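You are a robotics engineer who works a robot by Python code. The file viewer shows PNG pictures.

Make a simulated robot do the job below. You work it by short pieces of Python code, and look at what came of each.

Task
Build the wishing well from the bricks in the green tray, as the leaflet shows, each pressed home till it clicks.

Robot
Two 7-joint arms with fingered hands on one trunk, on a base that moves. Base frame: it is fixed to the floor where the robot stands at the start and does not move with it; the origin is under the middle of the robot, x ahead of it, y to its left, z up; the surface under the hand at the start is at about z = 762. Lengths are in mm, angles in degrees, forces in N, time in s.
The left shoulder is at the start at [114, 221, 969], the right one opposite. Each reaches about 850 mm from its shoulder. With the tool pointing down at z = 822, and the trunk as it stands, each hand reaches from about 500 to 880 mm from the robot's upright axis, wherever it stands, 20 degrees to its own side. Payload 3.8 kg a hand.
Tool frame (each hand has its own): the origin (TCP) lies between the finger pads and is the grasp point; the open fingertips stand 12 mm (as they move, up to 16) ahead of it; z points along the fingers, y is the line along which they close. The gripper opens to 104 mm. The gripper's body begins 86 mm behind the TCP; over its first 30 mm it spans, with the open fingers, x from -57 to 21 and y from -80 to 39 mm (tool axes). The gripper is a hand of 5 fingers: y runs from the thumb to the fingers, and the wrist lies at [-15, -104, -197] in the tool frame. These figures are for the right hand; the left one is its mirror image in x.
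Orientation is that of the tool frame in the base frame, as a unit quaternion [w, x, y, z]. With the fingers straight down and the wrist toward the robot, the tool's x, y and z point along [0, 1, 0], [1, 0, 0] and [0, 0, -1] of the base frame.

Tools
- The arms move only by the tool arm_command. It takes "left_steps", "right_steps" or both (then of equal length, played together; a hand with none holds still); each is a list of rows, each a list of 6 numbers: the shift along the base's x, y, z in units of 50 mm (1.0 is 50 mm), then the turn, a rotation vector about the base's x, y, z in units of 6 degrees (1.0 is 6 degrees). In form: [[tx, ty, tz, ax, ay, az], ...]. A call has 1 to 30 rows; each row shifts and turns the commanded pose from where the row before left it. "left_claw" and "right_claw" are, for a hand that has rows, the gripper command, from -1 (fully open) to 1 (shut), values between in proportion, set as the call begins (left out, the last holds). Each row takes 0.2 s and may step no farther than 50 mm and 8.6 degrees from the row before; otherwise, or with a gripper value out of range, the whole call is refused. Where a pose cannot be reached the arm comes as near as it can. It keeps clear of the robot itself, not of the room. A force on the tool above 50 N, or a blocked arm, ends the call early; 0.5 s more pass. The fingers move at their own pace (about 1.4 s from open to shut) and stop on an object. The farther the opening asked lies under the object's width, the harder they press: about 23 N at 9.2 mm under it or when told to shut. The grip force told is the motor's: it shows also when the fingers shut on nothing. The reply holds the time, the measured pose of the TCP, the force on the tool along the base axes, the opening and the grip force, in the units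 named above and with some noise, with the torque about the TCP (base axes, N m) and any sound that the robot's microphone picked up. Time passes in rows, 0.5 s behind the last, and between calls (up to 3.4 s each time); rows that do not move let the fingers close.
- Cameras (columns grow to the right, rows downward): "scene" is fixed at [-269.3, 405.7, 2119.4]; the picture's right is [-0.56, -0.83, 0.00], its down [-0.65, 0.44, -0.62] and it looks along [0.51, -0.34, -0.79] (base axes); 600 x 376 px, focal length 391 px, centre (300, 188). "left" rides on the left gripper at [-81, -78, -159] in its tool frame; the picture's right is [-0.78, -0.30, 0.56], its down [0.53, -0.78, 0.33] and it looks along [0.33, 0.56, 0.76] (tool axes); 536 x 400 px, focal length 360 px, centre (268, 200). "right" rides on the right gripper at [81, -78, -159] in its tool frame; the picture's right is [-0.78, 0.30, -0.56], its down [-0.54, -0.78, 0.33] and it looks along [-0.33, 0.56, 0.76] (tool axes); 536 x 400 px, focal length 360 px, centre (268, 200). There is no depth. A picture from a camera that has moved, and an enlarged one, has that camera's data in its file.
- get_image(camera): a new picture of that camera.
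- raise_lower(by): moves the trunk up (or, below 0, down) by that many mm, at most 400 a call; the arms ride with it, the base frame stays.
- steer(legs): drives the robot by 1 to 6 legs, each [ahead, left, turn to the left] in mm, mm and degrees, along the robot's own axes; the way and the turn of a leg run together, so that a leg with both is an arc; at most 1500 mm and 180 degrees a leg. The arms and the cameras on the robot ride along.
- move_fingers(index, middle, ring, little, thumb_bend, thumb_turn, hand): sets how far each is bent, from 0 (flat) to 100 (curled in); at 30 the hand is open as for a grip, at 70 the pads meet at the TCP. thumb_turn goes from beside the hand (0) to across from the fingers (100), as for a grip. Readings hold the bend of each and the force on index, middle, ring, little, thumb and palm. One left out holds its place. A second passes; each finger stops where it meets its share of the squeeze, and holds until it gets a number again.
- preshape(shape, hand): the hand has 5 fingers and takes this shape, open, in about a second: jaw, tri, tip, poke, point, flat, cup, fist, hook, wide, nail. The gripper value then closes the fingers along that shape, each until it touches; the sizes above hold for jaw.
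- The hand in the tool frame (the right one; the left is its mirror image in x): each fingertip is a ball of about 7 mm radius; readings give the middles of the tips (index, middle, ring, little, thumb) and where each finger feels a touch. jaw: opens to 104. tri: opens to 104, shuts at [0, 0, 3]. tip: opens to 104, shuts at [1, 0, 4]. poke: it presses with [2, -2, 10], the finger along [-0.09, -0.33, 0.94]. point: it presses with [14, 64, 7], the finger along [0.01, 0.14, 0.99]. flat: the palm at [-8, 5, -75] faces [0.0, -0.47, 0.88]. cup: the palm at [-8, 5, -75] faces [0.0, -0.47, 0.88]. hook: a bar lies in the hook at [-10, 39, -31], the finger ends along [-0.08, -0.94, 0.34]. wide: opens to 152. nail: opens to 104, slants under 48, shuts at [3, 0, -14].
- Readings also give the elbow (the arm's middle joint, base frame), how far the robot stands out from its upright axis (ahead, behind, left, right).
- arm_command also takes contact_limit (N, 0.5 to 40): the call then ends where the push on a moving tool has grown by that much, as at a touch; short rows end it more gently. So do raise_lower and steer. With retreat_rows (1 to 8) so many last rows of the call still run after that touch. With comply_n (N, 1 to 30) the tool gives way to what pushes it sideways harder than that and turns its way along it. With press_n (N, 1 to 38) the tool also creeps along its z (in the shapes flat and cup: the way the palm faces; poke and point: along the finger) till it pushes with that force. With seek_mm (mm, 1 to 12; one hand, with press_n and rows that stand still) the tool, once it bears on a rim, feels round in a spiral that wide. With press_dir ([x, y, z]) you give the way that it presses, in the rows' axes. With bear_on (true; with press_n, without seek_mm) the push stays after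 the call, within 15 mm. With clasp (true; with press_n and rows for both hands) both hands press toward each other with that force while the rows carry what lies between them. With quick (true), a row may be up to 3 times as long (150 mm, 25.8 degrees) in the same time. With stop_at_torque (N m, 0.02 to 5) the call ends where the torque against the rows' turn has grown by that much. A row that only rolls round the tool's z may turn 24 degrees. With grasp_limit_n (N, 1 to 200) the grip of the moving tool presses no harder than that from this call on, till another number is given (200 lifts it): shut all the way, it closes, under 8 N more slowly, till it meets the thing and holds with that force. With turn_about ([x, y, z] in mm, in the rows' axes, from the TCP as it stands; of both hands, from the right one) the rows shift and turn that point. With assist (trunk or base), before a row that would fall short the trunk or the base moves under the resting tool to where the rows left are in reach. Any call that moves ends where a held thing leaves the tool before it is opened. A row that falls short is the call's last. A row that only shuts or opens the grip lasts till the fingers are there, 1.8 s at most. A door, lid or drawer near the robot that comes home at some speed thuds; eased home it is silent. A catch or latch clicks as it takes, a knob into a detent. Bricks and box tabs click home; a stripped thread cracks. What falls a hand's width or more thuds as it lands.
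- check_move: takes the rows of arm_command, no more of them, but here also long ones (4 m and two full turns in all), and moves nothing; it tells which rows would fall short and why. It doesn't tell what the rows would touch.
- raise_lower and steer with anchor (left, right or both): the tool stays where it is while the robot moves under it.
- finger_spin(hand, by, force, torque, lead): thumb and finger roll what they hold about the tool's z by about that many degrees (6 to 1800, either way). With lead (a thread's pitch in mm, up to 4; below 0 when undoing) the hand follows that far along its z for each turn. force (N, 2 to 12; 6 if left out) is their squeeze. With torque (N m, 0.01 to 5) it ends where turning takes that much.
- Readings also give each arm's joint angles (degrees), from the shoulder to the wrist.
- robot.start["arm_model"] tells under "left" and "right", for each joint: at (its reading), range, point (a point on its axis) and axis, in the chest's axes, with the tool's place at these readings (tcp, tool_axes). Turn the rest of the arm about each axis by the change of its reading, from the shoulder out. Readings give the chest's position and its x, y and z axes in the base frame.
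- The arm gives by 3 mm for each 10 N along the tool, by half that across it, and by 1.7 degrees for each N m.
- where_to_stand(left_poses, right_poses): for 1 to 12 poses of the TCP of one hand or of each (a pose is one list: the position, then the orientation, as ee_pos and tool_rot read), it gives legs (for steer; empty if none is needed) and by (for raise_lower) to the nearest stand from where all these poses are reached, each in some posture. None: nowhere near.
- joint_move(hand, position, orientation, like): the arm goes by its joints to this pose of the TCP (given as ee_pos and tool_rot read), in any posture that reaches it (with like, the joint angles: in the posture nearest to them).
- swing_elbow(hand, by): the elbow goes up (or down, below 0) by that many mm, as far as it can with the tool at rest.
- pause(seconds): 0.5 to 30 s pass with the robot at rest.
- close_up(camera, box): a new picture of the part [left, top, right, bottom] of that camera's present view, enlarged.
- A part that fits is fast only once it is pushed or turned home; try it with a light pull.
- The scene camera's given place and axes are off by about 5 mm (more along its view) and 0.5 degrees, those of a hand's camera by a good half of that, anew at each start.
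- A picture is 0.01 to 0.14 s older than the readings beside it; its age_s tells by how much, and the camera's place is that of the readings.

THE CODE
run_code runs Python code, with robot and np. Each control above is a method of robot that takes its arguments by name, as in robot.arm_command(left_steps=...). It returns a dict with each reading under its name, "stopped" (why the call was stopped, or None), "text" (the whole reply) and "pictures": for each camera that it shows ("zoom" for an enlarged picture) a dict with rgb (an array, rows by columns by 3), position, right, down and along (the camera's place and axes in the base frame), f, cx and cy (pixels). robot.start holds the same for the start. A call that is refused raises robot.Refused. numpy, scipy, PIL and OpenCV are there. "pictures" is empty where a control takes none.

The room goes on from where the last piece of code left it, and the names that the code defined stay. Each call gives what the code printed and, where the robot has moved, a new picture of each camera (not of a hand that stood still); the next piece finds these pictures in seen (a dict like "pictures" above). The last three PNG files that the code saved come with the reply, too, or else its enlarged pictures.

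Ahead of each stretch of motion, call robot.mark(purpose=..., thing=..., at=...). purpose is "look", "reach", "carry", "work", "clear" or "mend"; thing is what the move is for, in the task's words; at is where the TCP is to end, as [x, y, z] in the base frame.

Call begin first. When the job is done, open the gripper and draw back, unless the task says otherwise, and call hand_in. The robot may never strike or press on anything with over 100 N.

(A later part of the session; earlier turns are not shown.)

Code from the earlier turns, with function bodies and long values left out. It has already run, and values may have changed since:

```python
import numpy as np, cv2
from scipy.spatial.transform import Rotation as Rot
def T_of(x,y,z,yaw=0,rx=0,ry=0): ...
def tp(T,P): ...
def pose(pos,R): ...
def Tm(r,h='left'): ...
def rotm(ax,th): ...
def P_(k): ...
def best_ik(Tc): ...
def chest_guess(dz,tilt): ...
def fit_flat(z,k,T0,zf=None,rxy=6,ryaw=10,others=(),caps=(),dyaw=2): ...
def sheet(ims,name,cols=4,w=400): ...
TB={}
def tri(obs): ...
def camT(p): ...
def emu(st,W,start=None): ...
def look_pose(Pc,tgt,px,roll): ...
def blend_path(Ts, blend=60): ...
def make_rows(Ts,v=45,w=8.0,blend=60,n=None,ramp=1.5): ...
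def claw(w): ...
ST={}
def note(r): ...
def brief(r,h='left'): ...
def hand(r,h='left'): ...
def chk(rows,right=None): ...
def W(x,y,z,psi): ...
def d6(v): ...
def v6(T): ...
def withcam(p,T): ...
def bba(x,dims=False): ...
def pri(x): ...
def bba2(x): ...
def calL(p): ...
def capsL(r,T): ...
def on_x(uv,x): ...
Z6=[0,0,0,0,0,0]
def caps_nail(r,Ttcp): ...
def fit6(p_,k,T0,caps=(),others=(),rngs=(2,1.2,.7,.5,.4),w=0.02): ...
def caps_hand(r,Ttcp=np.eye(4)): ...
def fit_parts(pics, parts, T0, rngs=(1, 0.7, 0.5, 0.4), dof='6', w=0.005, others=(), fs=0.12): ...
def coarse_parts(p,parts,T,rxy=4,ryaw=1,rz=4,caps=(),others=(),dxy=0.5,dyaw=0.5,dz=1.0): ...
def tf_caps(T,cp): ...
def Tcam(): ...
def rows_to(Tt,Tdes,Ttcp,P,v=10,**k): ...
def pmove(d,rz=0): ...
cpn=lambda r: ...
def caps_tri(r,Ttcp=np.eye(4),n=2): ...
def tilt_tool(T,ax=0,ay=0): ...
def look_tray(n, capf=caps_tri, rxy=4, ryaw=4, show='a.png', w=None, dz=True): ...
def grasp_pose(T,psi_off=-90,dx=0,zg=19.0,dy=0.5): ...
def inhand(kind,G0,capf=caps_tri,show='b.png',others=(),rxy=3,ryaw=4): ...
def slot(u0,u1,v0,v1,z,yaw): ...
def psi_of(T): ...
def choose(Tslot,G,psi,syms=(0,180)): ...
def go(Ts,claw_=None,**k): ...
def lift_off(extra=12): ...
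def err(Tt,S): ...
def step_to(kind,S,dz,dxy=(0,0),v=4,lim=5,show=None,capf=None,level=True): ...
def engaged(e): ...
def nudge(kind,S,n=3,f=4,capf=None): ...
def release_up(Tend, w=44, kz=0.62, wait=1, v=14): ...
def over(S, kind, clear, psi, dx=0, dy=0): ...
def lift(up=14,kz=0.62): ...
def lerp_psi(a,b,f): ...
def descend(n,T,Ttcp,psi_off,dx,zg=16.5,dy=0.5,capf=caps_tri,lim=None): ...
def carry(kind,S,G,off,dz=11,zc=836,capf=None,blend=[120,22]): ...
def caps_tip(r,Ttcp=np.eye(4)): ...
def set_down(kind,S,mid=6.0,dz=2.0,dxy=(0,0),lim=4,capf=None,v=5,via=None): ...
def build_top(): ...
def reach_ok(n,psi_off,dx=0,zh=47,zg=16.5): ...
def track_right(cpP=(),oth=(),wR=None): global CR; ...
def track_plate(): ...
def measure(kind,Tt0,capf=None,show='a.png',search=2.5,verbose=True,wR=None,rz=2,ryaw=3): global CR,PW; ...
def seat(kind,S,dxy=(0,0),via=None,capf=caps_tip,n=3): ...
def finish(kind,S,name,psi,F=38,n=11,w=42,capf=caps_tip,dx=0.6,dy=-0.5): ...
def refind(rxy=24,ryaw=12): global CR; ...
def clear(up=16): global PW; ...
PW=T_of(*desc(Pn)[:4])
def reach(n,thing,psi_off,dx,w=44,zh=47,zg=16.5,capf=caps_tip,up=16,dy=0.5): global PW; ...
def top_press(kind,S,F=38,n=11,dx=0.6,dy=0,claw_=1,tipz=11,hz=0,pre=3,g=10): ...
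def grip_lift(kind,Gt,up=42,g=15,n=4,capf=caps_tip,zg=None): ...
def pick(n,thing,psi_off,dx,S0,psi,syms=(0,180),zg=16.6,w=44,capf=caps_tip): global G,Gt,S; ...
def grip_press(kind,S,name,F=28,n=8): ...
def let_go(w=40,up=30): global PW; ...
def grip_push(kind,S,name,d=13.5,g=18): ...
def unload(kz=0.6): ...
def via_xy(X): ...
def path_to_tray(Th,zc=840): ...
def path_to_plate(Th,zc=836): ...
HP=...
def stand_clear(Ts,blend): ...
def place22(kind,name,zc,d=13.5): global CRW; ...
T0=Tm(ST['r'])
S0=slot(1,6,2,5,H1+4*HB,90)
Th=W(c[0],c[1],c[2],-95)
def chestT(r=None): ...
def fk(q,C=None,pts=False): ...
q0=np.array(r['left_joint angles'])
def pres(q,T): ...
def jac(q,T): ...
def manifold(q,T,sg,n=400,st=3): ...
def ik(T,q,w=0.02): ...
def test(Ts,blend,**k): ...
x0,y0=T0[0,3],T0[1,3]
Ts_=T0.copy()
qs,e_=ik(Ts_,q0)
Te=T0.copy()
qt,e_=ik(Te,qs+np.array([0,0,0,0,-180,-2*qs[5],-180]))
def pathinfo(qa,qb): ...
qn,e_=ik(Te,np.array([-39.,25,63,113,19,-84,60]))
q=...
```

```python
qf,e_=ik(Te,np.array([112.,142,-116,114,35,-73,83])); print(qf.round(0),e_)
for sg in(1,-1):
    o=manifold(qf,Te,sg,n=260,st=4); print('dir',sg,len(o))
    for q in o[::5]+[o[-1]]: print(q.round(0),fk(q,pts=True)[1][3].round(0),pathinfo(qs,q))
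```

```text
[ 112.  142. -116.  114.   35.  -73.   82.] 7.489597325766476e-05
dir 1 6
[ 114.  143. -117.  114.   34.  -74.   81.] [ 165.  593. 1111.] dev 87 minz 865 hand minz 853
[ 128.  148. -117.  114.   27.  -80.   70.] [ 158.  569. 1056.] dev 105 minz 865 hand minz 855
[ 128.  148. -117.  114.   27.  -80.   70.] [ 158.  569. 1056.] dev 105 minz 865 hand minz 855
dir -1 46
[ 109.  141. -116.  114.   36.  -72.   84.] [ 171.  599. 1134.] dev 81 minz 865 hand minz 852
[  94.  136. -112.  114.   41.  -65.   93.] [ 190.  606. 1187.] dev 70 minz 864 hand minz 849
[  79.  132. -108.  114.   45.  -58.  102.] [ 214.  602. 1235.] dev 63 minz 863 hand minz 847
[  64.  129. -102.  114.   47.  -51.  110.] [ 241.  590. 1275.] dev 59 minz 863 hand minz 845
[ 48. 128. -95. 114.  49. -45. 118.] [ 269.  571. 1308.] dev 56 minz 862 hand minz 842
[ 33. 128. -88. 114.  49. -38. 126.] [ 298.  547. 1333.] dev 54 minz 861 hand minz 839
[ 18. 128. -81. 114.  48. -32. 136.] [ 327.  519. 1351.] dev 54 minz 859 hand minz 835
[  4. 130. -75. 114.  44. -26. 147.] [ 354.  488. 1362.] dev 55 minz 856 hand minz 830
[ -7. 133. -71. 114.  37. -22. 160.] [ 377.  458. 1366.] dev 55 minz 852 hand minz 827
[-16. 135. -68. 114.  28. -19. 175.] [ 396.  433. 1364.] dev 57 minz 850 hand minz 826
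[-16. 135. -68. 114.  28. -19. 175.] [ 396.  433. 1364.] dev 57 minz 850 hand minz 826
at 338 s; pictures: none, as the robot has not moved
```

```python
robot.mark(purpose='mend',thing='white 4x6 plate',at=[float(x0),float(y0),865.0])
r=go([T0,Ts_],v=35,ramp=1)
def quat(T): x=Rot.from_matrix(T[:3,:3]).as_quat(); return [float(x[3]),float(x[0]),float(x[1]),float(x[2])]
Te=grasp_pose(TB['p46'],0,0.5,98,0.3)
r=note(robot.joint_move(hand='left',position=[float(x) for x in Te[:3,3]],orientation=quat(Te),like=[109,141,-116,114,36,-72,84])); brief(r); hand(r); print(r['left_elbow'])
T0=Tm(r); Tg=grasp_pose(TB['p46'],0,0.5,11,0.3); T1=Tg.copy(); T1[2,3]+=42
vx,vy=520,185
rows=make_rows([T0,Tg],v=60,ramp=0)+make_rows([Tg,T1],v=60,ramp=0)+make_rows([T1,W(520,185,879,-25),W(Th[0,3],Th[1,3],884,-95),Th],blend=[120,16],ramp=2); print(len(rows),chk(rows))
```

```text
t 339.4 pos [555.7 610.5 864.8] psi 56.8 z [-0.001, -0.002, -1.0] F [0.2, -0.5, -0.2] M [0.01, 0.01, 0.01] open 97.6 grip 0.0 stopped None ["left joints allow a turn about the tool's z of: [330.0, -10.0]"]
t 344.5 pos [554.4 607.5 862.2] psi 56.2 z [-0.005, -0.003, -1.0] F [-0.2, -0.4, 0.0] M [0.01, 0.0, -0.03] open 97.6 grip 0.0 stopped None []
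 tips [[0.4, 57.6, 2.2], [9.0, -4.2, -47.1], [25.0, -6.6, -53.8], [36.0, -8.4, -61.5], [0.1, -59.1, 1.8]] bend [31.0, 93.0, 95.0, 96.0, 30.0, 97.0] ff [0.0, 0.0, 0.0, 0.0, 0.0, 0.0] q [106.0, 138.9, -116.4, 112.8, 36.6, -69.5, 86.2] []
[174.2, 603.3, 1146.6]
25 every row is in reach
left fingertips at the last pose, as now bent (base frame): [[480.0, -238.0, 864.0], [495.0, -177.0, 913.0], [511.0, -176.0, 921.0], [522.0, -175.0, 927.0], [490.0, -122.0, 863.0]]
at 345 s; pictures: scene, left
```

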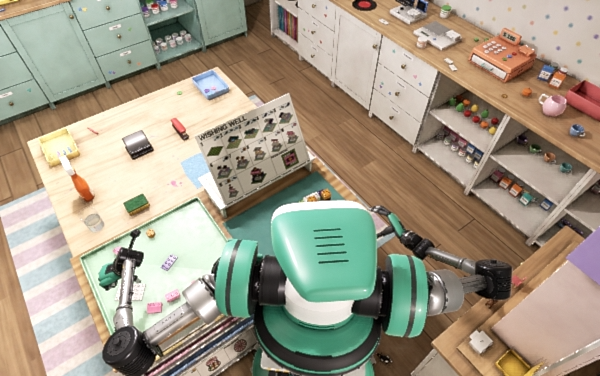

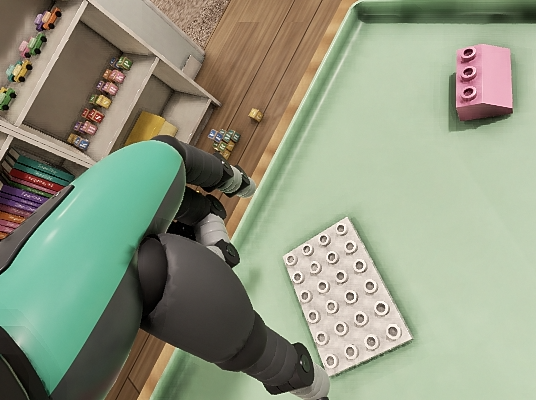

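```python
robot.mark(purpose='reach',thing='white 4x6 plate',at=[float(x) for x in Tg[:3,3]])
T,Ttcp,s=look_tray('p46',caps_tip); TB['p46']=T
r=go([Ttcp,grasp_pose(T,0,0.3,25,0.75)],v=30,ramp=1.5)
T,Ttcp,s=look_tray('p46',caps_tip); TB['p46']=T
r=go([Ttcp,grasp_pose(T,0,0.3,20.5,0.75),grasp_pose(T,0,0.3,12.5,0.75)],v=5,ramp=1,blend=2); 
T,Ttcp,s=look_tray('p46',caps_tip); Gt=np.linalg.inv(Ttcp)@T; hand(ST['r'])
```

```text
p46 [553.95 608.47 766.1   56.42] moved [0.05 0.72 1.49 0.02] score 0.602 0.058 971 in tool [ 1.36 -0.23 96.62]
t 347.4 pos [552.  608.7 791. ] psi 56.8 z [0.006, -0.002, -1.0] F [-0.2, -0.4, -0.2] M [-0.01, 0.0, -0.04] open 97.6 grip 0.1 stopped None ["left joints allow a turn about the tool's z of: [360.0, -120.0]"]
p46 [554.44 607.14 765.37  56.42] moved [ 0.5  -1.33 -0.72  0.01] score 0.58 0.066 849 in tool [-1.28 -0.34 26.34]
t 350.0 pos [554.6 607.4 776.4] psi 56.2 z [-0.001, 0.004, -1.0] F [-0.2, -0.6, -0.2] M [0.0, 0.0, -0.04] open 97.6 grip 0.0 stopped None ["left joints allow a turn about the tool's z of: [360.0, -140.0]"]
p46 [553.54 607.52 764.81  56.4 ] moved [-0.9   0.38 -0.57 -0.02] score 0.586 0.066 702 in tool [ 1.44 -1.14 11.67]
 tips [[0.4, 57.6, 2.2], [9.0, -4.2, -47.1], [25.0, -6.6, -53.8], [36.0, -8.4, -61.5], [0.1, -59.1, 1.8]] bend [31.0, 93.0, 95.0, 96.0, 30.0, 97.0] ff [0.0, 0.1, 0.0, 0.0, 0.1, 0.0] q [103.4, 129.7, -131.0, 104.1, 30.5, -58.0, 101.5] []
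at 350 s; pictures: scene, left, a.png
```

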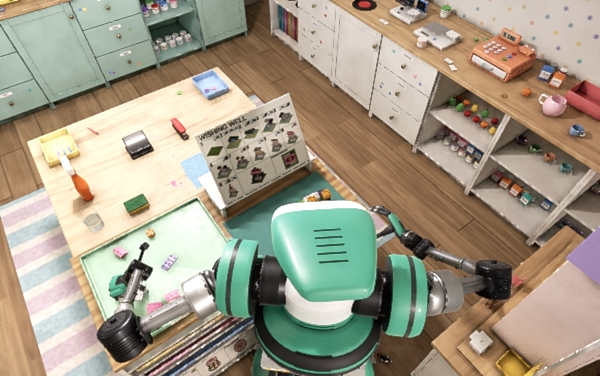

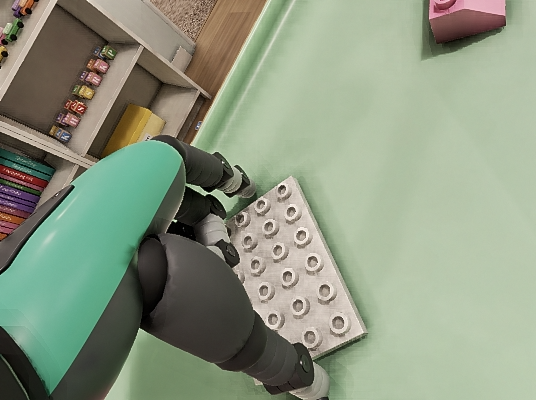

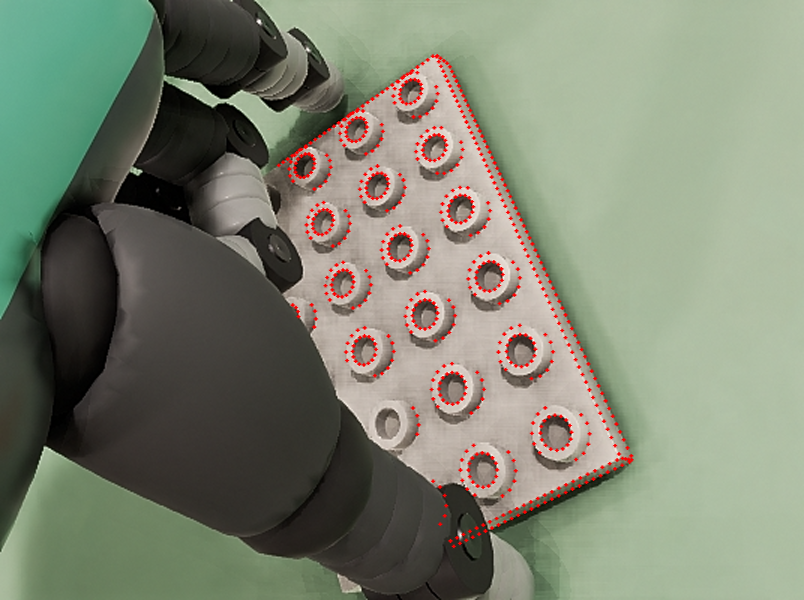

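```python
r=note(robot.arm_command(left_steps=[[0,0,-3/50,0,0,0]]+[Z6]*3,press_n=7,press_dir=[0,0,-1])); brief(r); hand(r)
r=note(robot.arm_command(left_steps=[Z6]*5,left_claw=1,grasp_limit_n=10,press_n=5,press_dir=[0,0,-1])); brief(r); hand(r)
G=inhand('p46',T_of(0,0,-1.5)@Gt,capf=caps_tip,rxy=4)
```

```text
t 353.6 pos [555.7 608.5 772.3] psi 56.2 z [-0.001, 0.002, -1.0] F [-0.5, 0.59, 7.69] M [-0.19, 0.12, 0.0] open 91.7 grip 0.1 stopped None ["left joints allow a turn about the tool's z of: [360.0, -140.0]"]
 tips [[0.4, 59.4, 2.0], [9.0, -4.2, -47.1], [25.0, -6.6, -53.8], [36.0, -8.4, -61.5], [0.8, -59.7, 0.2]] bend [31.0, 93.0, 95.0, 96.0, 33.0, 98.0] ff [2.2, 0.0, 0.0, 0.1, 5.9, 0.0] q [103.8, 129.1, -131.9, 103.2, 30.4, -57.5, 101.9] [('left_touch', [[-0.3, 59.4, 6.6], None, None, None, [0.1, -59.6, 7.6]])]
t 355.1 pos [555.2 606.9 775.5] psi 56.2 z [0.003, 0.01, -1.0] F [0.39, 0.59, 6.98] M [0.13, -0.09, 0.02] open 88.5 grip 9.9 stopped None ["left joints allow a turn about the tool's z of: [360.0, -140.0]"]
 tips [[0.1, 50.7, 3.5], [9.5, -4.1, -52.9], [25.1, -7.1, -59.3], [36.2, -6.6, -66.9], [1.2, -55.4, 3.5]] bend [37.0, 97.0, 98.0, 100.0, 34.0, 98.0] ff [12.9, 0.0, 0.1, 0.1, 10.1, 0.1] q [103.6, 129.4, -131.5, 103.8, 29.9, -57.8, 102.2] [('left_touch', [[-1.4, 49.4, 5.9], None, None, None, [1.8, -50.9, 3.7]])]
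in hand [  2.25   2.04 -10.18 -89.87   0.26   0.05] score 0.571 0.06 668 [0.07 0.06 0.13 0.13 0.11 0.05]
at 355 s; pictures: scene, left, b.png
```

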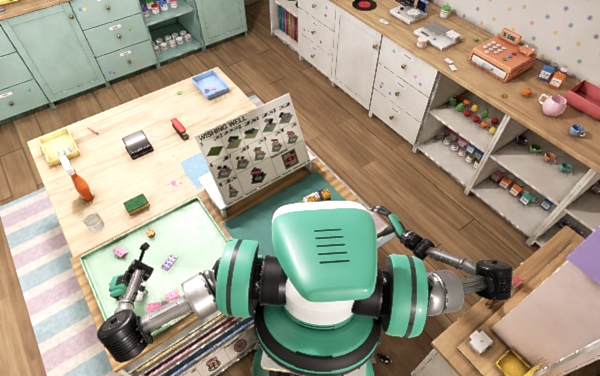

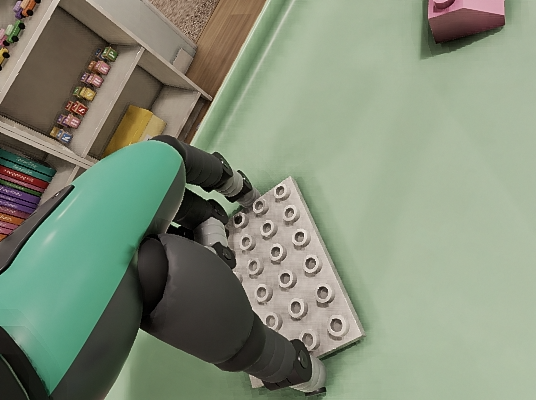

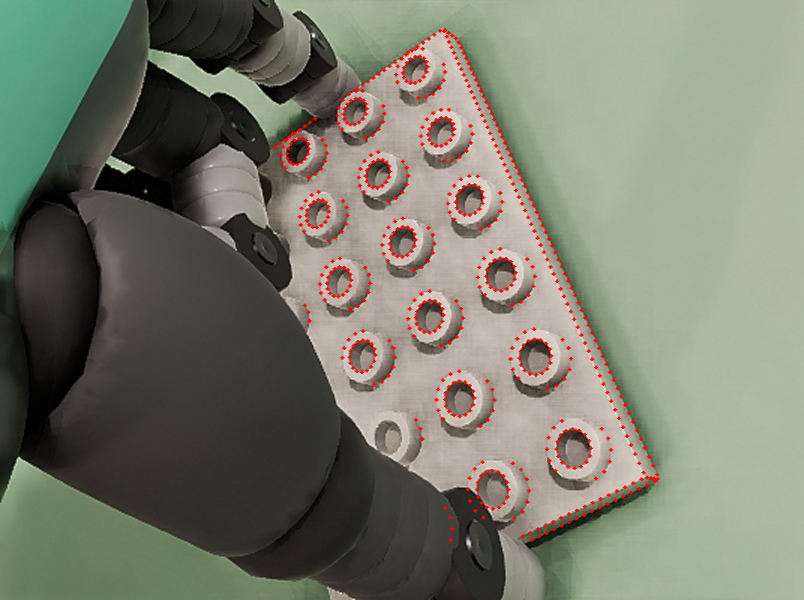

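```python
ST['thing']='white 4x6 plate'; ST['dest']=[float(x) for x in tp(PW@S0,[0,0,14])]
robot.mark(purpose='carry',thing=ST['thing'],at=ST['dest'])
r=note(robot.arm_command(left_steps=[[0,0,d/50,0,0,0] for d in(6,9,12,12)])); brief(r); hand(r)
G=inhand('p46',G,capf=caps_tip,rxy=3)
S=choose(S0,G,-95); Tp=PW@S@np.linalg.inv(G); print('place at',Tp[:3,3],psi_of(Tp),Tp[:3,2])
```

```text
t 356.4 pos [554.6 607.2 812.2] psi 56.2 z [0.003, 0.01, -1.0] F [-0.2, 0.3, -0.2] M [-0.03, 0.01, 0.02] open 88.6 grip 9.9 stopped None ["left joints allow a turn about the tool's z of: [360.0, -110.0]"]
 tips [[-0.6, 48.9, 4.2], [9.7, -1.3, -59.5], [24.3, -3.9, -66.4], [36.6, -5.4, -70.5], [0.8, -56.1, 2.9]] bend [37.0, 100.0, 100.0, 100.0, 34.0, 98.0] ff [10.2, 0.0, 0.0, 0.0, 9.9, 0.1] q [99.6, 132.2, -123.8, 108.5, 33.5, -60.9, 98.4] [('left_touch', [[-0.5, 45.3, 3.9], None, None, None, [1.1, -50.1, 2.7]])]
in hand [  2.09   2.6  -10.41 -90.05   0.36   0.42] score 0.479 0.059 664 [0.08 0.06 0.14 0.13 0.11 0.05]
place at [ 483.12 -183.78  854.98] -95.06159255881005 [ 0.01 -0.01 -1.  ]
at 356 s; pictures: scene, left, b.png
```

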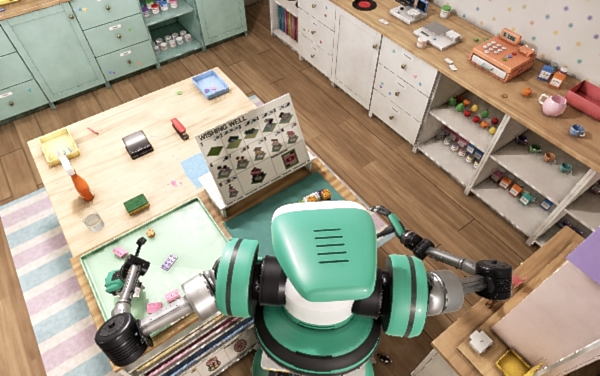

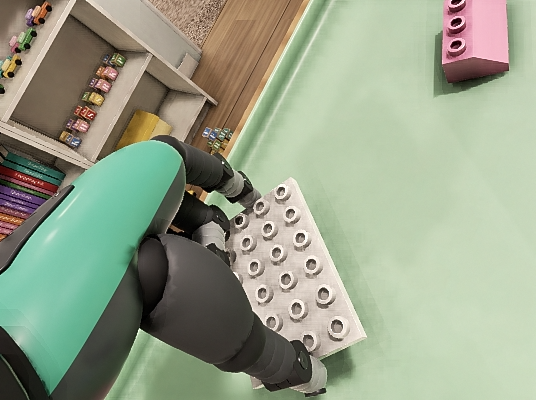

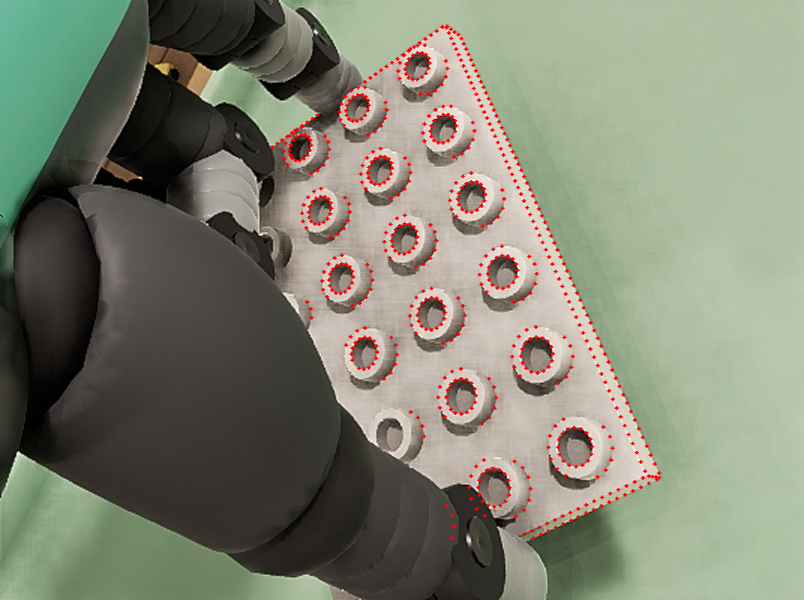

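```python
def carry(kind,S,G,off,dz=11,zc=836,capf=None,blend=[120,22],**k):
    Tdes=T_of(off[0],off[1],dz)@S; Th=PW@Tdes@np.linalg.inv(G)
    r=go(path_to_plate(Th,zc),blend=blend,ramp=2,**k)
    if r is None: return None
    hand(r); print('elbow',r['left_elbow'])
    Tt,P,Ttcp=measure(kind,np.linalg.inv(PW)@Tcam()@G,capf=capf,search=5,ryaw=5); e=err(Tt,S); print('err',e,ST['ok']); return e
e=carry('p46',S,G,(0,0),dz=12,zc=886,blend=[120,16],v=40,w=7)
```

```text
t 360.5 pos [501.   17.3 883.9] psi -56.8 z [0.001, 0.002, -1.0] F [-0.3, 0.3, -0.2] M [-0.02, -0.01, -0.01] open 62.2 grip 0.0 stopped stopped in row 19 (left hand): the held thing left the tool; the commanded pose is now the measured one ["left joints allow a turn about the tool's z of: [200.0, -130.0]", 'stopped in row 19 (left hand): the held thing left the tool; the commanded pose is now the measured one']
 tips [[-0.2, 30.4, 4.5], [9.1, -4.4, -46.6], [24.5, -7.0, -55.5], [35.0, -9.8, -61.8], [-0.2, -46.7, 3.9]] bend [51.0, 93.0, 95.0, 96.0, 41.0, 99.0] ff [0.2, 0.1, 0.1, 0.0, 0.1, 0.0] q [98.4, 67.5, -114.6, 121.6, 47.0, -45.9, 57.0] []
elbow [461.3, 420.3, 1197.8]
plate [ 483.16 -179.45  761.41   -5.18    0.15    0.16] 0.55 0.085 2585 | right change [ 0.29  0.14 -0.07  0.01] 0.47 0.126
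piece left [  0.44 208.65 110.68 -48.37   4.2   -1.72] 0.07 0.117 | stereo [  0.7  208.83 110.8  -48.44   5.5   -2.52] 0.116
err [  0.7  208.83  28.05  41.56   5.5   -2.52] False
at 362 s; pictures: scene, left, a.png
```

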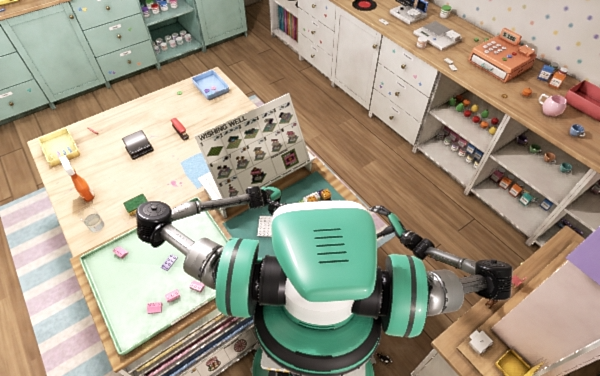

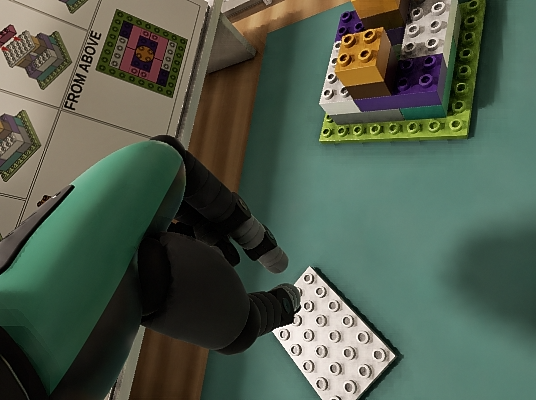

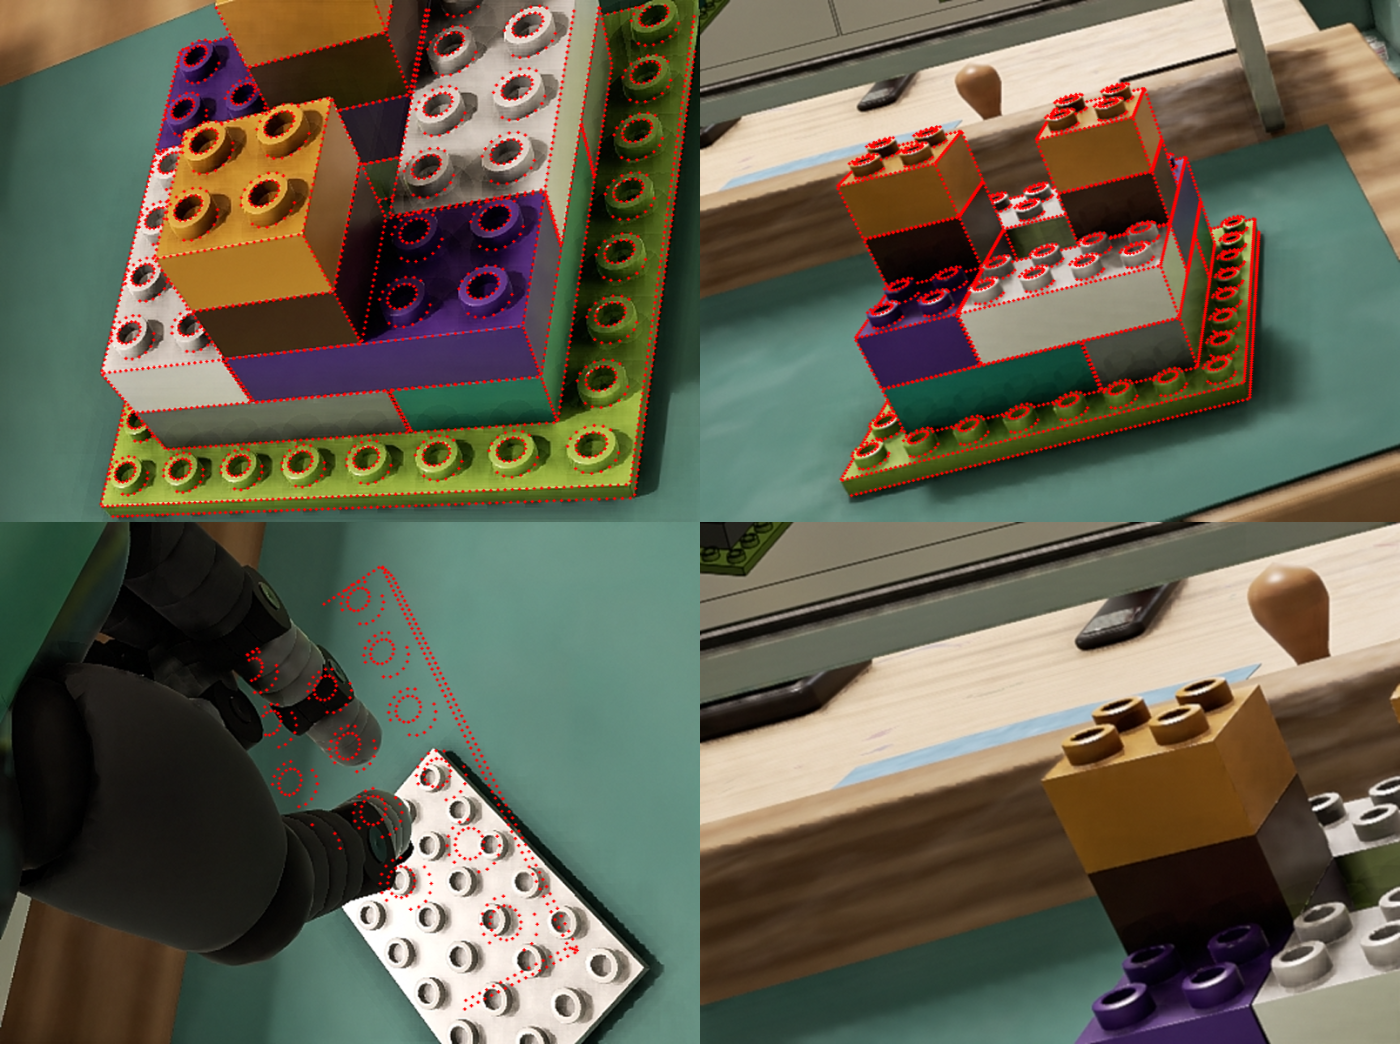

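```python
r=note(robot.pause(seconds=0.5)); brief(r); hand(r)
p0=calL(robot.get_image(camera='left')['pictures']['left'])
def onplane(p,u,v,z):
    d=p['along']+(u-p['cx'])/p['f']*p['right']+(v-p['cy'])/p['f']*p['down']; return p['position']+d*(z-p['position'][2])/d[2]
A_=onplane(p0,311,267,767.5); B_=onplane(p0,398,355,767.5); C_=onplane(p0,274,332,767.5); print(A_,B_,C_,np.linalg.norm(A_-B_))
ex=(B_-A_)/np.linalg.norm(B_-A_); ey=np.cross([0,0,1],ex); ey*=np.sign((C_-A_)@ey); c=(A_+B_)/2+ey*31.7
TB['p46']=T_of(c[0],c[1],761.2,np.degrees(np.arctan2(ex[1],ex[0])))
T,Ttcp,s=look_tray('p46',caps_tip,rxy=6,ryaw=6); TB['p46']=T
```

```text
t 362.8 pos [502.3  17.6 883.9] psi -56.5 z [0.003, 0.005, -1.0] F [0.01, 0.1, 0.1] M [0.0, 0.01, -0.03] open 0.0 grip 3.4 stopped None []
 tips [[-0.7, 4.7, 4.4], [9.1, -4.4, -46.6], [24.5, -7.0, -55.5], [36.0, -8.1, -62.3], [0.2, -7.4, 5.3]] bend [69.0, 93.0, 95.0, 96.0, 70.0, 100.0] ff [0.0, 0.1, 0.0, 0.0, 0.0, 0.0] q [98.4, 67.7, -114.6, 121.7, 47.0, -46.0, 57.1] []
[542.24  -0.62 767.5 ] [465.04  53.8  767.5 ] [568.88  57.75 767.5 ] 94.44803404909584
p46 [523.47  52.37 762.11 144.02] moved [ 1.56 -0.13  0.91 -0.8 ] score 0.51 0.062 654 in tool [ 36.58 -16.96 122.2 ]
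at 363 s; pictures: scene, left, a.png
```

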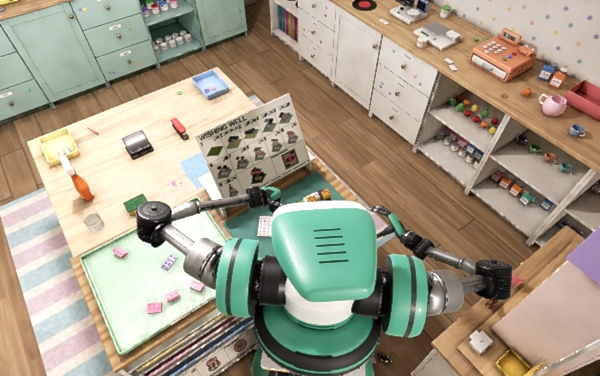

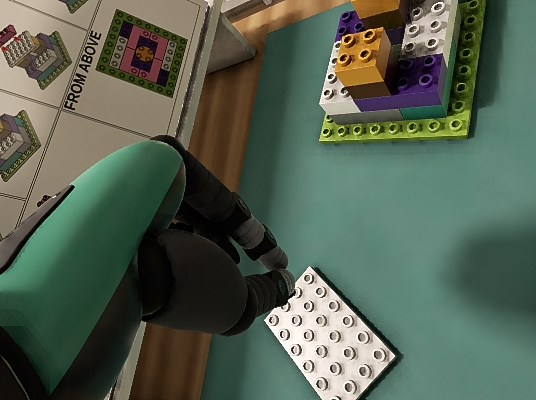

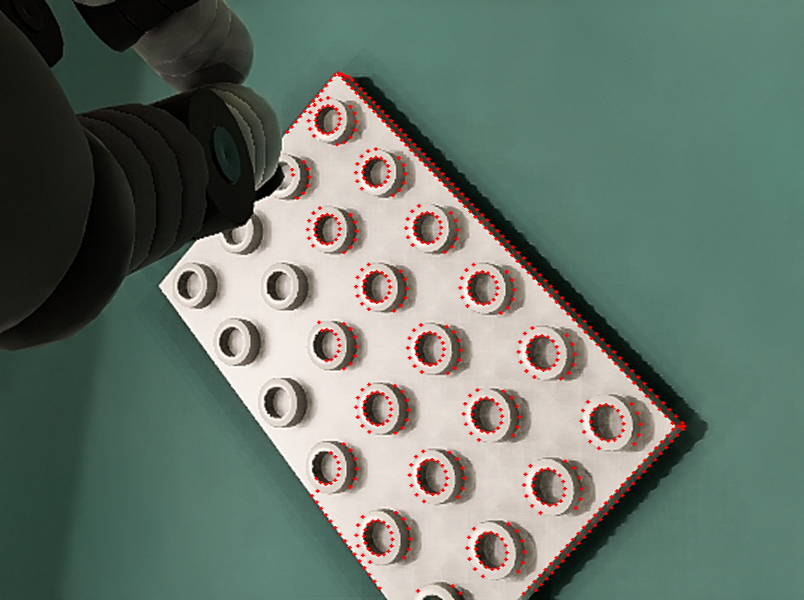

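```python
q0=np.array(ST['r']['left_joint angles']); F_=fk(q0)
for sg in(1,-1):
    o=manifold(q0,F_,sg,n=120,st=4); print('dir',sg,len(o))
    for q in o[::5]+[o[-1]]: print(q.round(0),fk(q,pts=True)[1][3].round(0))
```

```text
dir 1 63
[  96.   68. -112.  122.   47.  -47.   56.] [ 458.  423. 1188.]
[ 83.  69. -98. 122.  47. -50.  52.] [ 454.  429. 1166.]
[ 70.  69. -83. 122.  46. -53.  48.] [ 448.  434. 1145.]
[ 57.  68. -69. 122.  45. -56.  45.] [ 441.  438. 1123.]
[ 44.  66. -55. 122.  44. -60.  40.] [ 431.  439. 1097.]
[ 32.  61. -41. 122.  42. -64.  35.] [ 417.  438. 1066.]
[ 23.  53. -29. 122.  39. -70.  28.] [ 394.  430. 1027.]
[ 16.  42. -18. 122.  35. -76.  19.] [362. 412. 985.]
[ 12.  30. -10. 122.  29. -82.  10.] [324. 382. 948.]
[ 10.  17.  -4. 122.  22. -87.  -1.] [283. 342. 922.]
[ 10.   4.   2. 122.  14. -91. -12.] [243. 295. 910.]
[ 11.  -8.   8. 122.   6. -93. -24.] [206. 244. 913.]
[ 13. -21.  14. 122.  -3. -93. -35.] [176. 194. 929.]
[ 15. -26.  17. 122.  -6. -93. -40.] [166. 174. 939.]
dir -1 13
[ 101.   67. -117.  122.   47.  -45.   58.] [ 460.  419. 1198.]
[ 113.   64. -131.  122.   47.  -41.   64.] [ 463.  407. 1225.]
[ 124.   58. -144.  122.   45.  -36.   71.] [ 463.  389. 1258.]
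[ 127.   55. -149.  122.   44.  -34.   75.] [ 462.  380. 1272.]
at 363 s; pictures: none, as the robot has not moved
```

```python
Tg=grasp_pose(TB['p46'],180,0.3,11,0.75)
robot.mark(purpose='mend',thing='white 4x6 plate',at=[float(x) for x in Tg[:3,3]])
r=note(robot.swing_elbow(hand='left',by=-200)); brief(r); hand(r); print(r['left_elbow'])
T,Ttcp,s=look_tray('p46',caps_tip); TB['p46']=T
Tu=grasp_pose(T,180,0.3,45,0.75); Th_=grasp_pose(T,180,0.3,26,0.75); print(psi_of(Th_),stand_clear([Ttcp,Tu,Th_],[8]))
r=go([Ttcp,Tu,Th_],claw_=-1,v=16,blend=8,ramp=1.5); hand(r)
T,Ttcp,s=look_tray('p46',caps_tip); TB['p46']=T
```

```text
t 365.4 pos [502.8  16.9 883.6] psi -56.5 z [0.001, 0.004, -1.0] F [-0.3, 0.0, -0.1] M [-0.01, -0.01, 0.04] open 0.0 grip 9.8 stopped None []
 tips [[-2.8, -1.8, 1.8], [9.5, -4.2, -47.7], [24.5, -7.0, -55.5], [37.3, -7.8, -62.8], [7.1, -2.6, 2.2]] bend [71.0, 93.0, 96.0, 97.0, 70.0, 100.0] ff [0.1, 0.1, 0.1, 0.0, 0.1, 0.0] q [17.5, 46.0, -21.4, 121.6, 36.3, -73.7, 22.3] []
[374.5, 419.0, 1000.2]
p46 [523.43  52.35 762.23 144.02] moved [-0.04 -0.02  0.13 -0.  ] score 0.522 0.059 798 in tool [ 36.31 -16.95 121.57]
-35.980233178049936 39.77673930140611
t 368.7 pos [524.1  53.4 788.1] psi -36.1 z [-0.002, -0.001, -1.0] F [-0.1, 0.0, 0.9] M [-0.01, 0.02, 0.0] open 99.9 grip 0.1 stopped None ["left joints allow a turn about the tool's z of: [210.0, -110.0]"]
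 tips [[-1.6, 53.3, 3.3], [8.5, -4.6, -46.8], [24.5, -7.0, -55.5], [36.7, -7.8, -62.3], [0.2, -59.0, 2.3]] bend [33.0, 93.0, 95.0, 96.0, 30.0, 97.0] ff [0.1, 0.1, 0.0, 0.1, 0.0, 0.0] q [5.8, 41.4, -21.2, 114.9, 15.9, -66.8, 40.0] []
p46 [522.97  53.45 761.3  144.31] moved [-0.46  1.1  -0.93  0.29] score 0.497 0.073 829 in tool [ 0.19 -0.47 26.91]
at 369 s; pictures: scene, left, a.png
```

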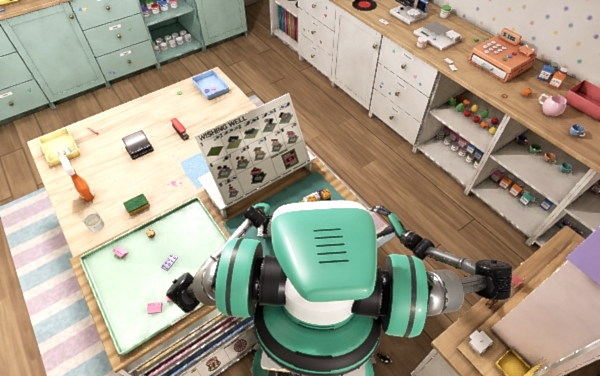

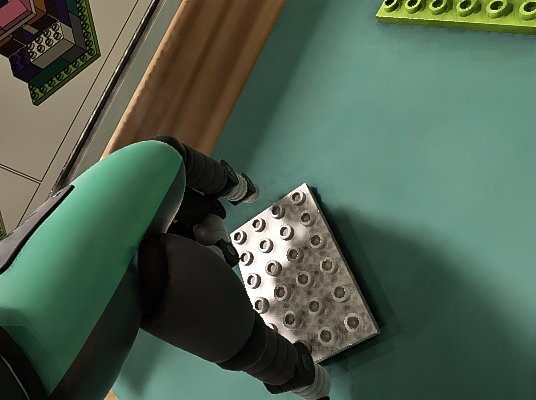

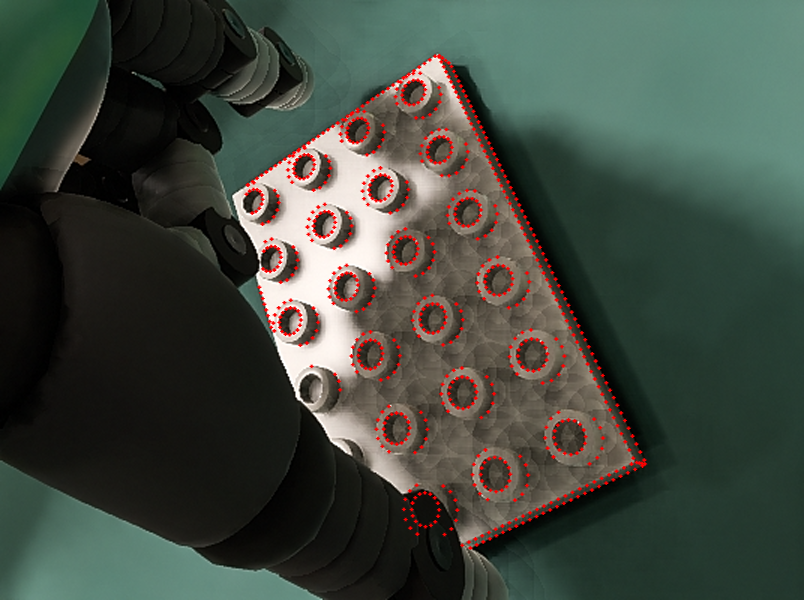

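```python
r=note(robot.pause(seconds=0.5)); hand(r); t_=np.array(r['left_fingertips']); mid=(t_[0,1]+t_[4,1])/2; gap=t_[0,1]-t_[4,1]-14; mx=(t_[0,0]+t_[4,0])/2; print(mid,gap,mx)
if gap>100:
    T,Ttcp,s=look_tray('p46',caps_tip); TB['p46']=T
    r=go([Ttcp,grasp_pose(T,180,mx,21,-mid),grasp_pose(T,180,mx,11.5,-mid)],v=5,ramp=1,blend=2); hand(r)
    T,Ttcp,s=look_tray('p46',caps_tip); Gt=np.linalg.inv(Ttcp)@T
```

```text
tips [[-1.6, 53.3, 3.3], [8.5, -4.6, -46.8], [24.5, -7.0, -55.5], [36.7, -7.8, -62.3], [0.2, -59.0, 2.3]] bend [33.0, 93.0, 95.0, 96.0, 30.0, 97.0] ff [0.0, 0.0, 0.0, 0.0, 0.0, 0.0] q [5.8, 41.4, -21.2, 115.0, 15.8, -66.8, 40.0] []
-2.8500000000000014 98.3 -0.7000000000000001
at 369 s; pictures: scene
```

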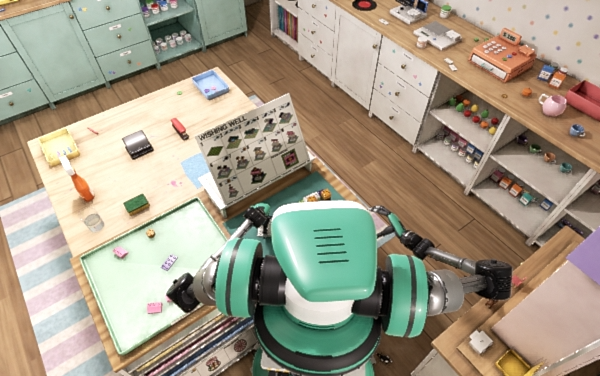

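```python
T,Ttcp,s=look_tray('p46',caps_tip); TB['p46']=T
r=go([Ttcp,grasp_pose(T,180,mx,21,2.6),grasp_pose(T,180,mx,9.0,2.6)],v=5,ramp=1,blend=2); hand(r)
T,Ttcp,s=look_tray('p46',caps_tip); Gt=np.linalg.inv(Ttcp)@T
```

```text
p46 [523.48  53.09 761.73 144.02] moved [ 0.5  -0.36  0.43 -0.29] score 0.483 0.074 824 in tool [ 0.21  0.12 26.65]
t 370.6 pos [525.7  50.4 772.6] psi -36.0 z [0.001, -0.002, -1.0] F [-0.1, 0.0, 2.2] M [-0.04, -0.08, 0.03] open 99.9 grip 0.0 stopped None ["left joints allow a turn about the tool's z of: [210.0, -120.0]"]
 tips [[-0.3, 53.3, 4.0], [8.5, -4.6, -46.8], [24.5, -7.0, -55.5], [36.7, -7.8, -62.3], [0.2, -59.0, 2.3]] bend [32.0, 93.0, 95.0, 96.0, 30.0, 97.0] ff [1.7, 0.0, 0.0, 0.0, 0.5, 0.0] q [5.7, 40.3, -22.0, 112.1, 14.6, -64.1, 39.7] [('left_touch', [[0.2, 53.6, 8.9], None, None, None, [0.3, -59.5, 8.9]])]
p46 [524.9   52.27 760.64 144.04] moved [ 1.42 -0.81 -1.09  0.02] score 0.518 0.079 698 in tool [-0.62 -3.19 10.34]
at 371 s; pictures: scene, left, a.png
```

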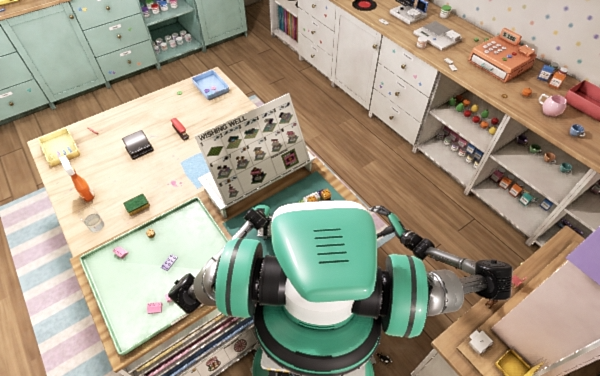

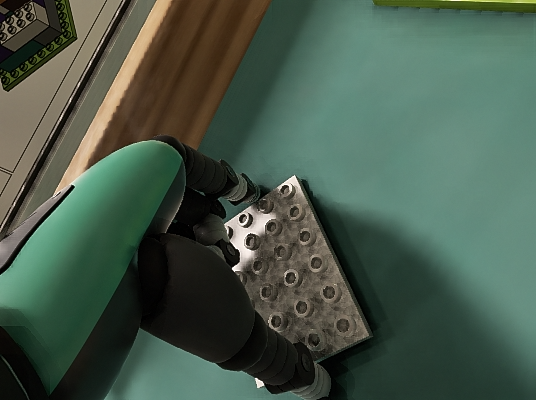

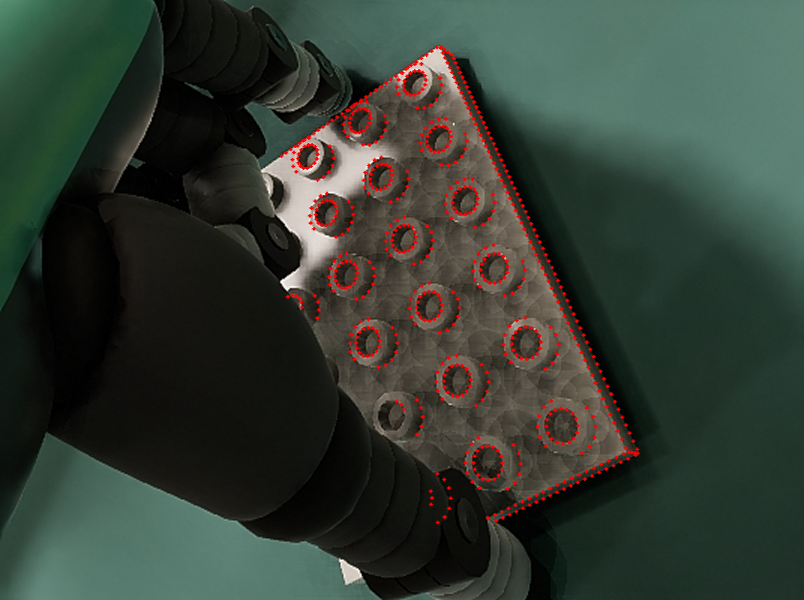

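```python
r=note(robot.arm_command(left_steps=[Z6]*5,left_claw=1,grasp_limit_n=5,press_n=4,press_dir=[0,0,-1])); brief(r); hand(r)
G=inhand('p46',Gt,capf=caps_tip,rxy=3)
if r['left_grip_force']>3:
    r=note(robot.arm_command(left_steps=[[0,0,-3.5/50,0,0,0]]*2+[Z6])); brief(r); hand(r)
    G=inhand('p46',G,capf=caps_tip,rxy=3)
```

```text
t 372.5 pos [526.7  51.6 772. ] psi -36.0 z [0.002, -0.004, -1.0] F [0.07, -0.64, 4.45] M [-0.05, -0.05, -0.04] open 88.6 grip 5.0 stopped None ["left joints allow a turn about the tool's z of: [210.0, -120.0]"]
 tips [[-0.3, 51.3, 4.4], [8.6, -3.5, -56.1], [25.0, -5.4, -63.5], [36.5, -6.5, -69.6], [-0.3, -55.8, 4.3]] bend [36.0, 99.0, 100.0, 100.0, 34.0, 98.0] ff [6.4, 0.0, 0.0, 0.0, 5.2, 0.0] q [5.8, 40.3, -22.0, 112.1, 14.6, -64.2, 39.7] [('left_touch', [[-1.3, 49.6, 6.2], None, None, None, [0.6, -51.5, 4.0]])]
in hand [ -0.24   1.59 -10.08  90.2    0.26  -0.29] score 0.52 0.074 692 [0.07 0.06 0.13 0.13 0.11 0.05]
t 373.5 pos [527.   49.7 770.6] psi -36.0 z [0.012, -0.005, -1.0] F [1.4, -1.1, 14.9] M [0.08, 0.18, 0.04] open 89.5 grip 4.5 stopped None ["left joints allow a turn about the tool's z of: [210.0, -130.0]"]
 tips [[-0.3, 51.3, 4.4], [8.9, -3.1, -56.9], [25.1, -4.3, -63.1], [37.2, -6.3, -69.1], [0.6, -55.7, 3.4]] bend [36.0, 100.0, 100.0, 100.0, 33.0, 98.0] ff [9.8, 0.1, 0.0, 0.0, 11.2, 0.1] q [5.6, 40.1, -22.1, 112.0, 13.9, -63.6, 39.9] [('left_touch', [[-0.4, 52.5, 6.8], None, None, None, [-0.1, -54.5, 7.0]])]
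in hand [ 0.07  2.06 -9.7  90.17  0.67 -0.12] score 0.508 0.073 687 [0.07 0.06 0.13 0.13 0.1  0.05]
at 373 s; pictures: scene, left, b.png
```

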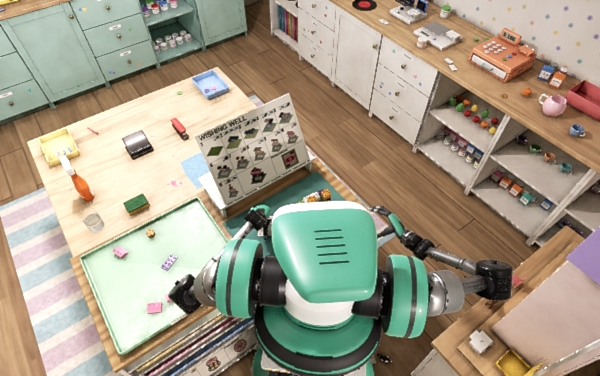

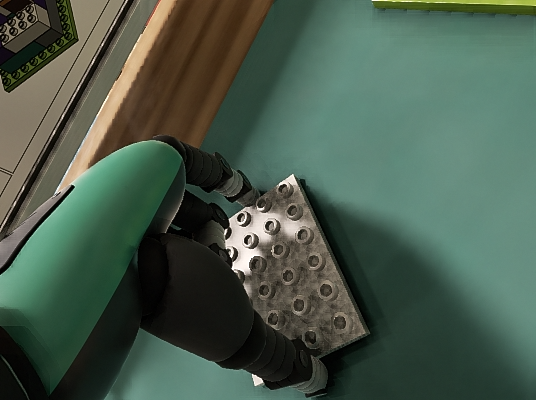

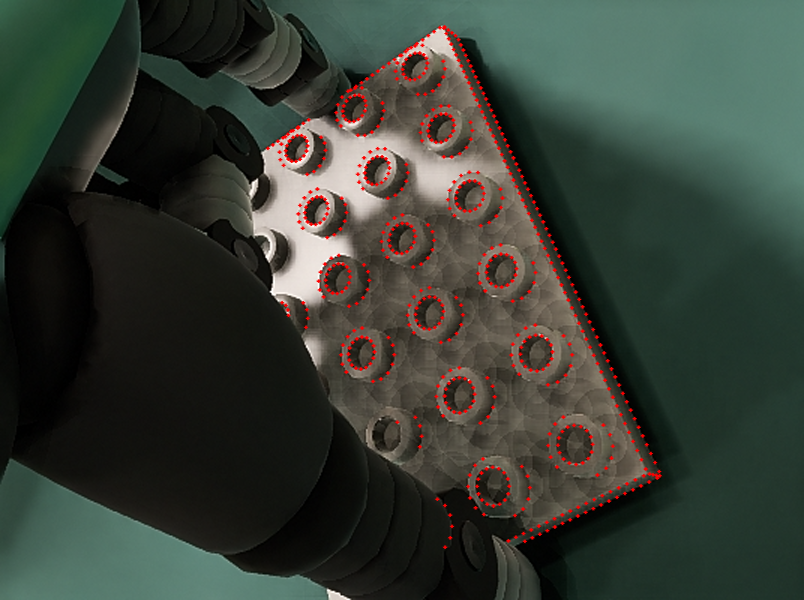

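```python
robot.mark(purpose='carry',thing=ST['thing'],at=ST['dest'])
r=note(robot.arm_command(left_steps=[[0,0,d/50,0,0,0] for d in(6,8,8)])); brief(r); hand(r)
G1=inhand('p46',G,capf=caps_tip,rxy=3)
r=note(robot.pause(seconds=0.8)); brief(r); hand(r)
G=inhand('p46',G1,capf=caps_tip,rxy=2)
S=choose(S0,G,-95); Tp=PW@S@np.linalg.inv(G); print('place at',Tp[:3,3],psi_of(Tp),Tp[:3,2])
```

```text
t 374.8 pos [526.9  51.9 785. ] psi -36.0 z [0.007, 0.004, -1.0] F [0.3, -0.9, -0.5] M [0.05, 0.0, 0.01] open 78.2 grip 0.1 stopped stopped in row 3 (left hand): the held thing left the tool; the commanded pose is now the measured one ["left joints allow a turn about the tool's z of: [210.0, -110.0]", 'stopped in row 3 (left hand): the held thing left the tool; the commanded pose is now the measured one']
 tips [[-0.1, 41.7, 4.6], [9.2, -4.1, -47.0], [25.3, -6.6, -55.4], [35.6, -7.5, -62.4], [-0.6, -47.6, 4.5]] bend [43.0, 93.0, 95.0, 96.0, 37.0, 99.0] ff [0.0, 0.1, 0.0, 0.1, 0.1, 0.1] q [6.1, 40.9, -21.3, 114.1, 15.3, -66.5, 39.5] []
in hand [-2.26  3.78 -9.85 89.33 -0.05 -0.71] score 0.094 0.102 410 [0.15 0.1  0.27 0.33 0.31 0.11]
t 376.6 pos [526.8  51.9 784.9] psi -36.0 z [0.007, 0.004, -1.0] F [-0.04, -0.07, 0.1] M [0.05, 0.01, -0.02] open 21.6 grip 0.2 stopped None []
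 tips [[-1.8, 12.7, 4.1], [9.2, -4.1, -47.0], [25.3, -6.6, -55.4], [35.6, -7.5, -62.4], [-0.1, -23.1, 2.9]] bend [64.0, 93.0, 95.0, 96.0, 58.0, 100.0] ff [0.0, 0.0, 0.0, 0.0, 0.1, 0.0] q [6.1, 40.9, -21.3, 114.1, 15.3, -66.5, 39.5] []
in hand [-4.46  7.17 -6.9  89.39  0.31 -1.73] score 0.164 0.091 390 [0.09 0.07 0.2  0.28 0.29 0.09]
place at [ 487.24 -186.93  850.97] -94.56455643390511 [-0.03 -0.   -1.  ]
at 377 s; pictures: scene, left, b.png
```

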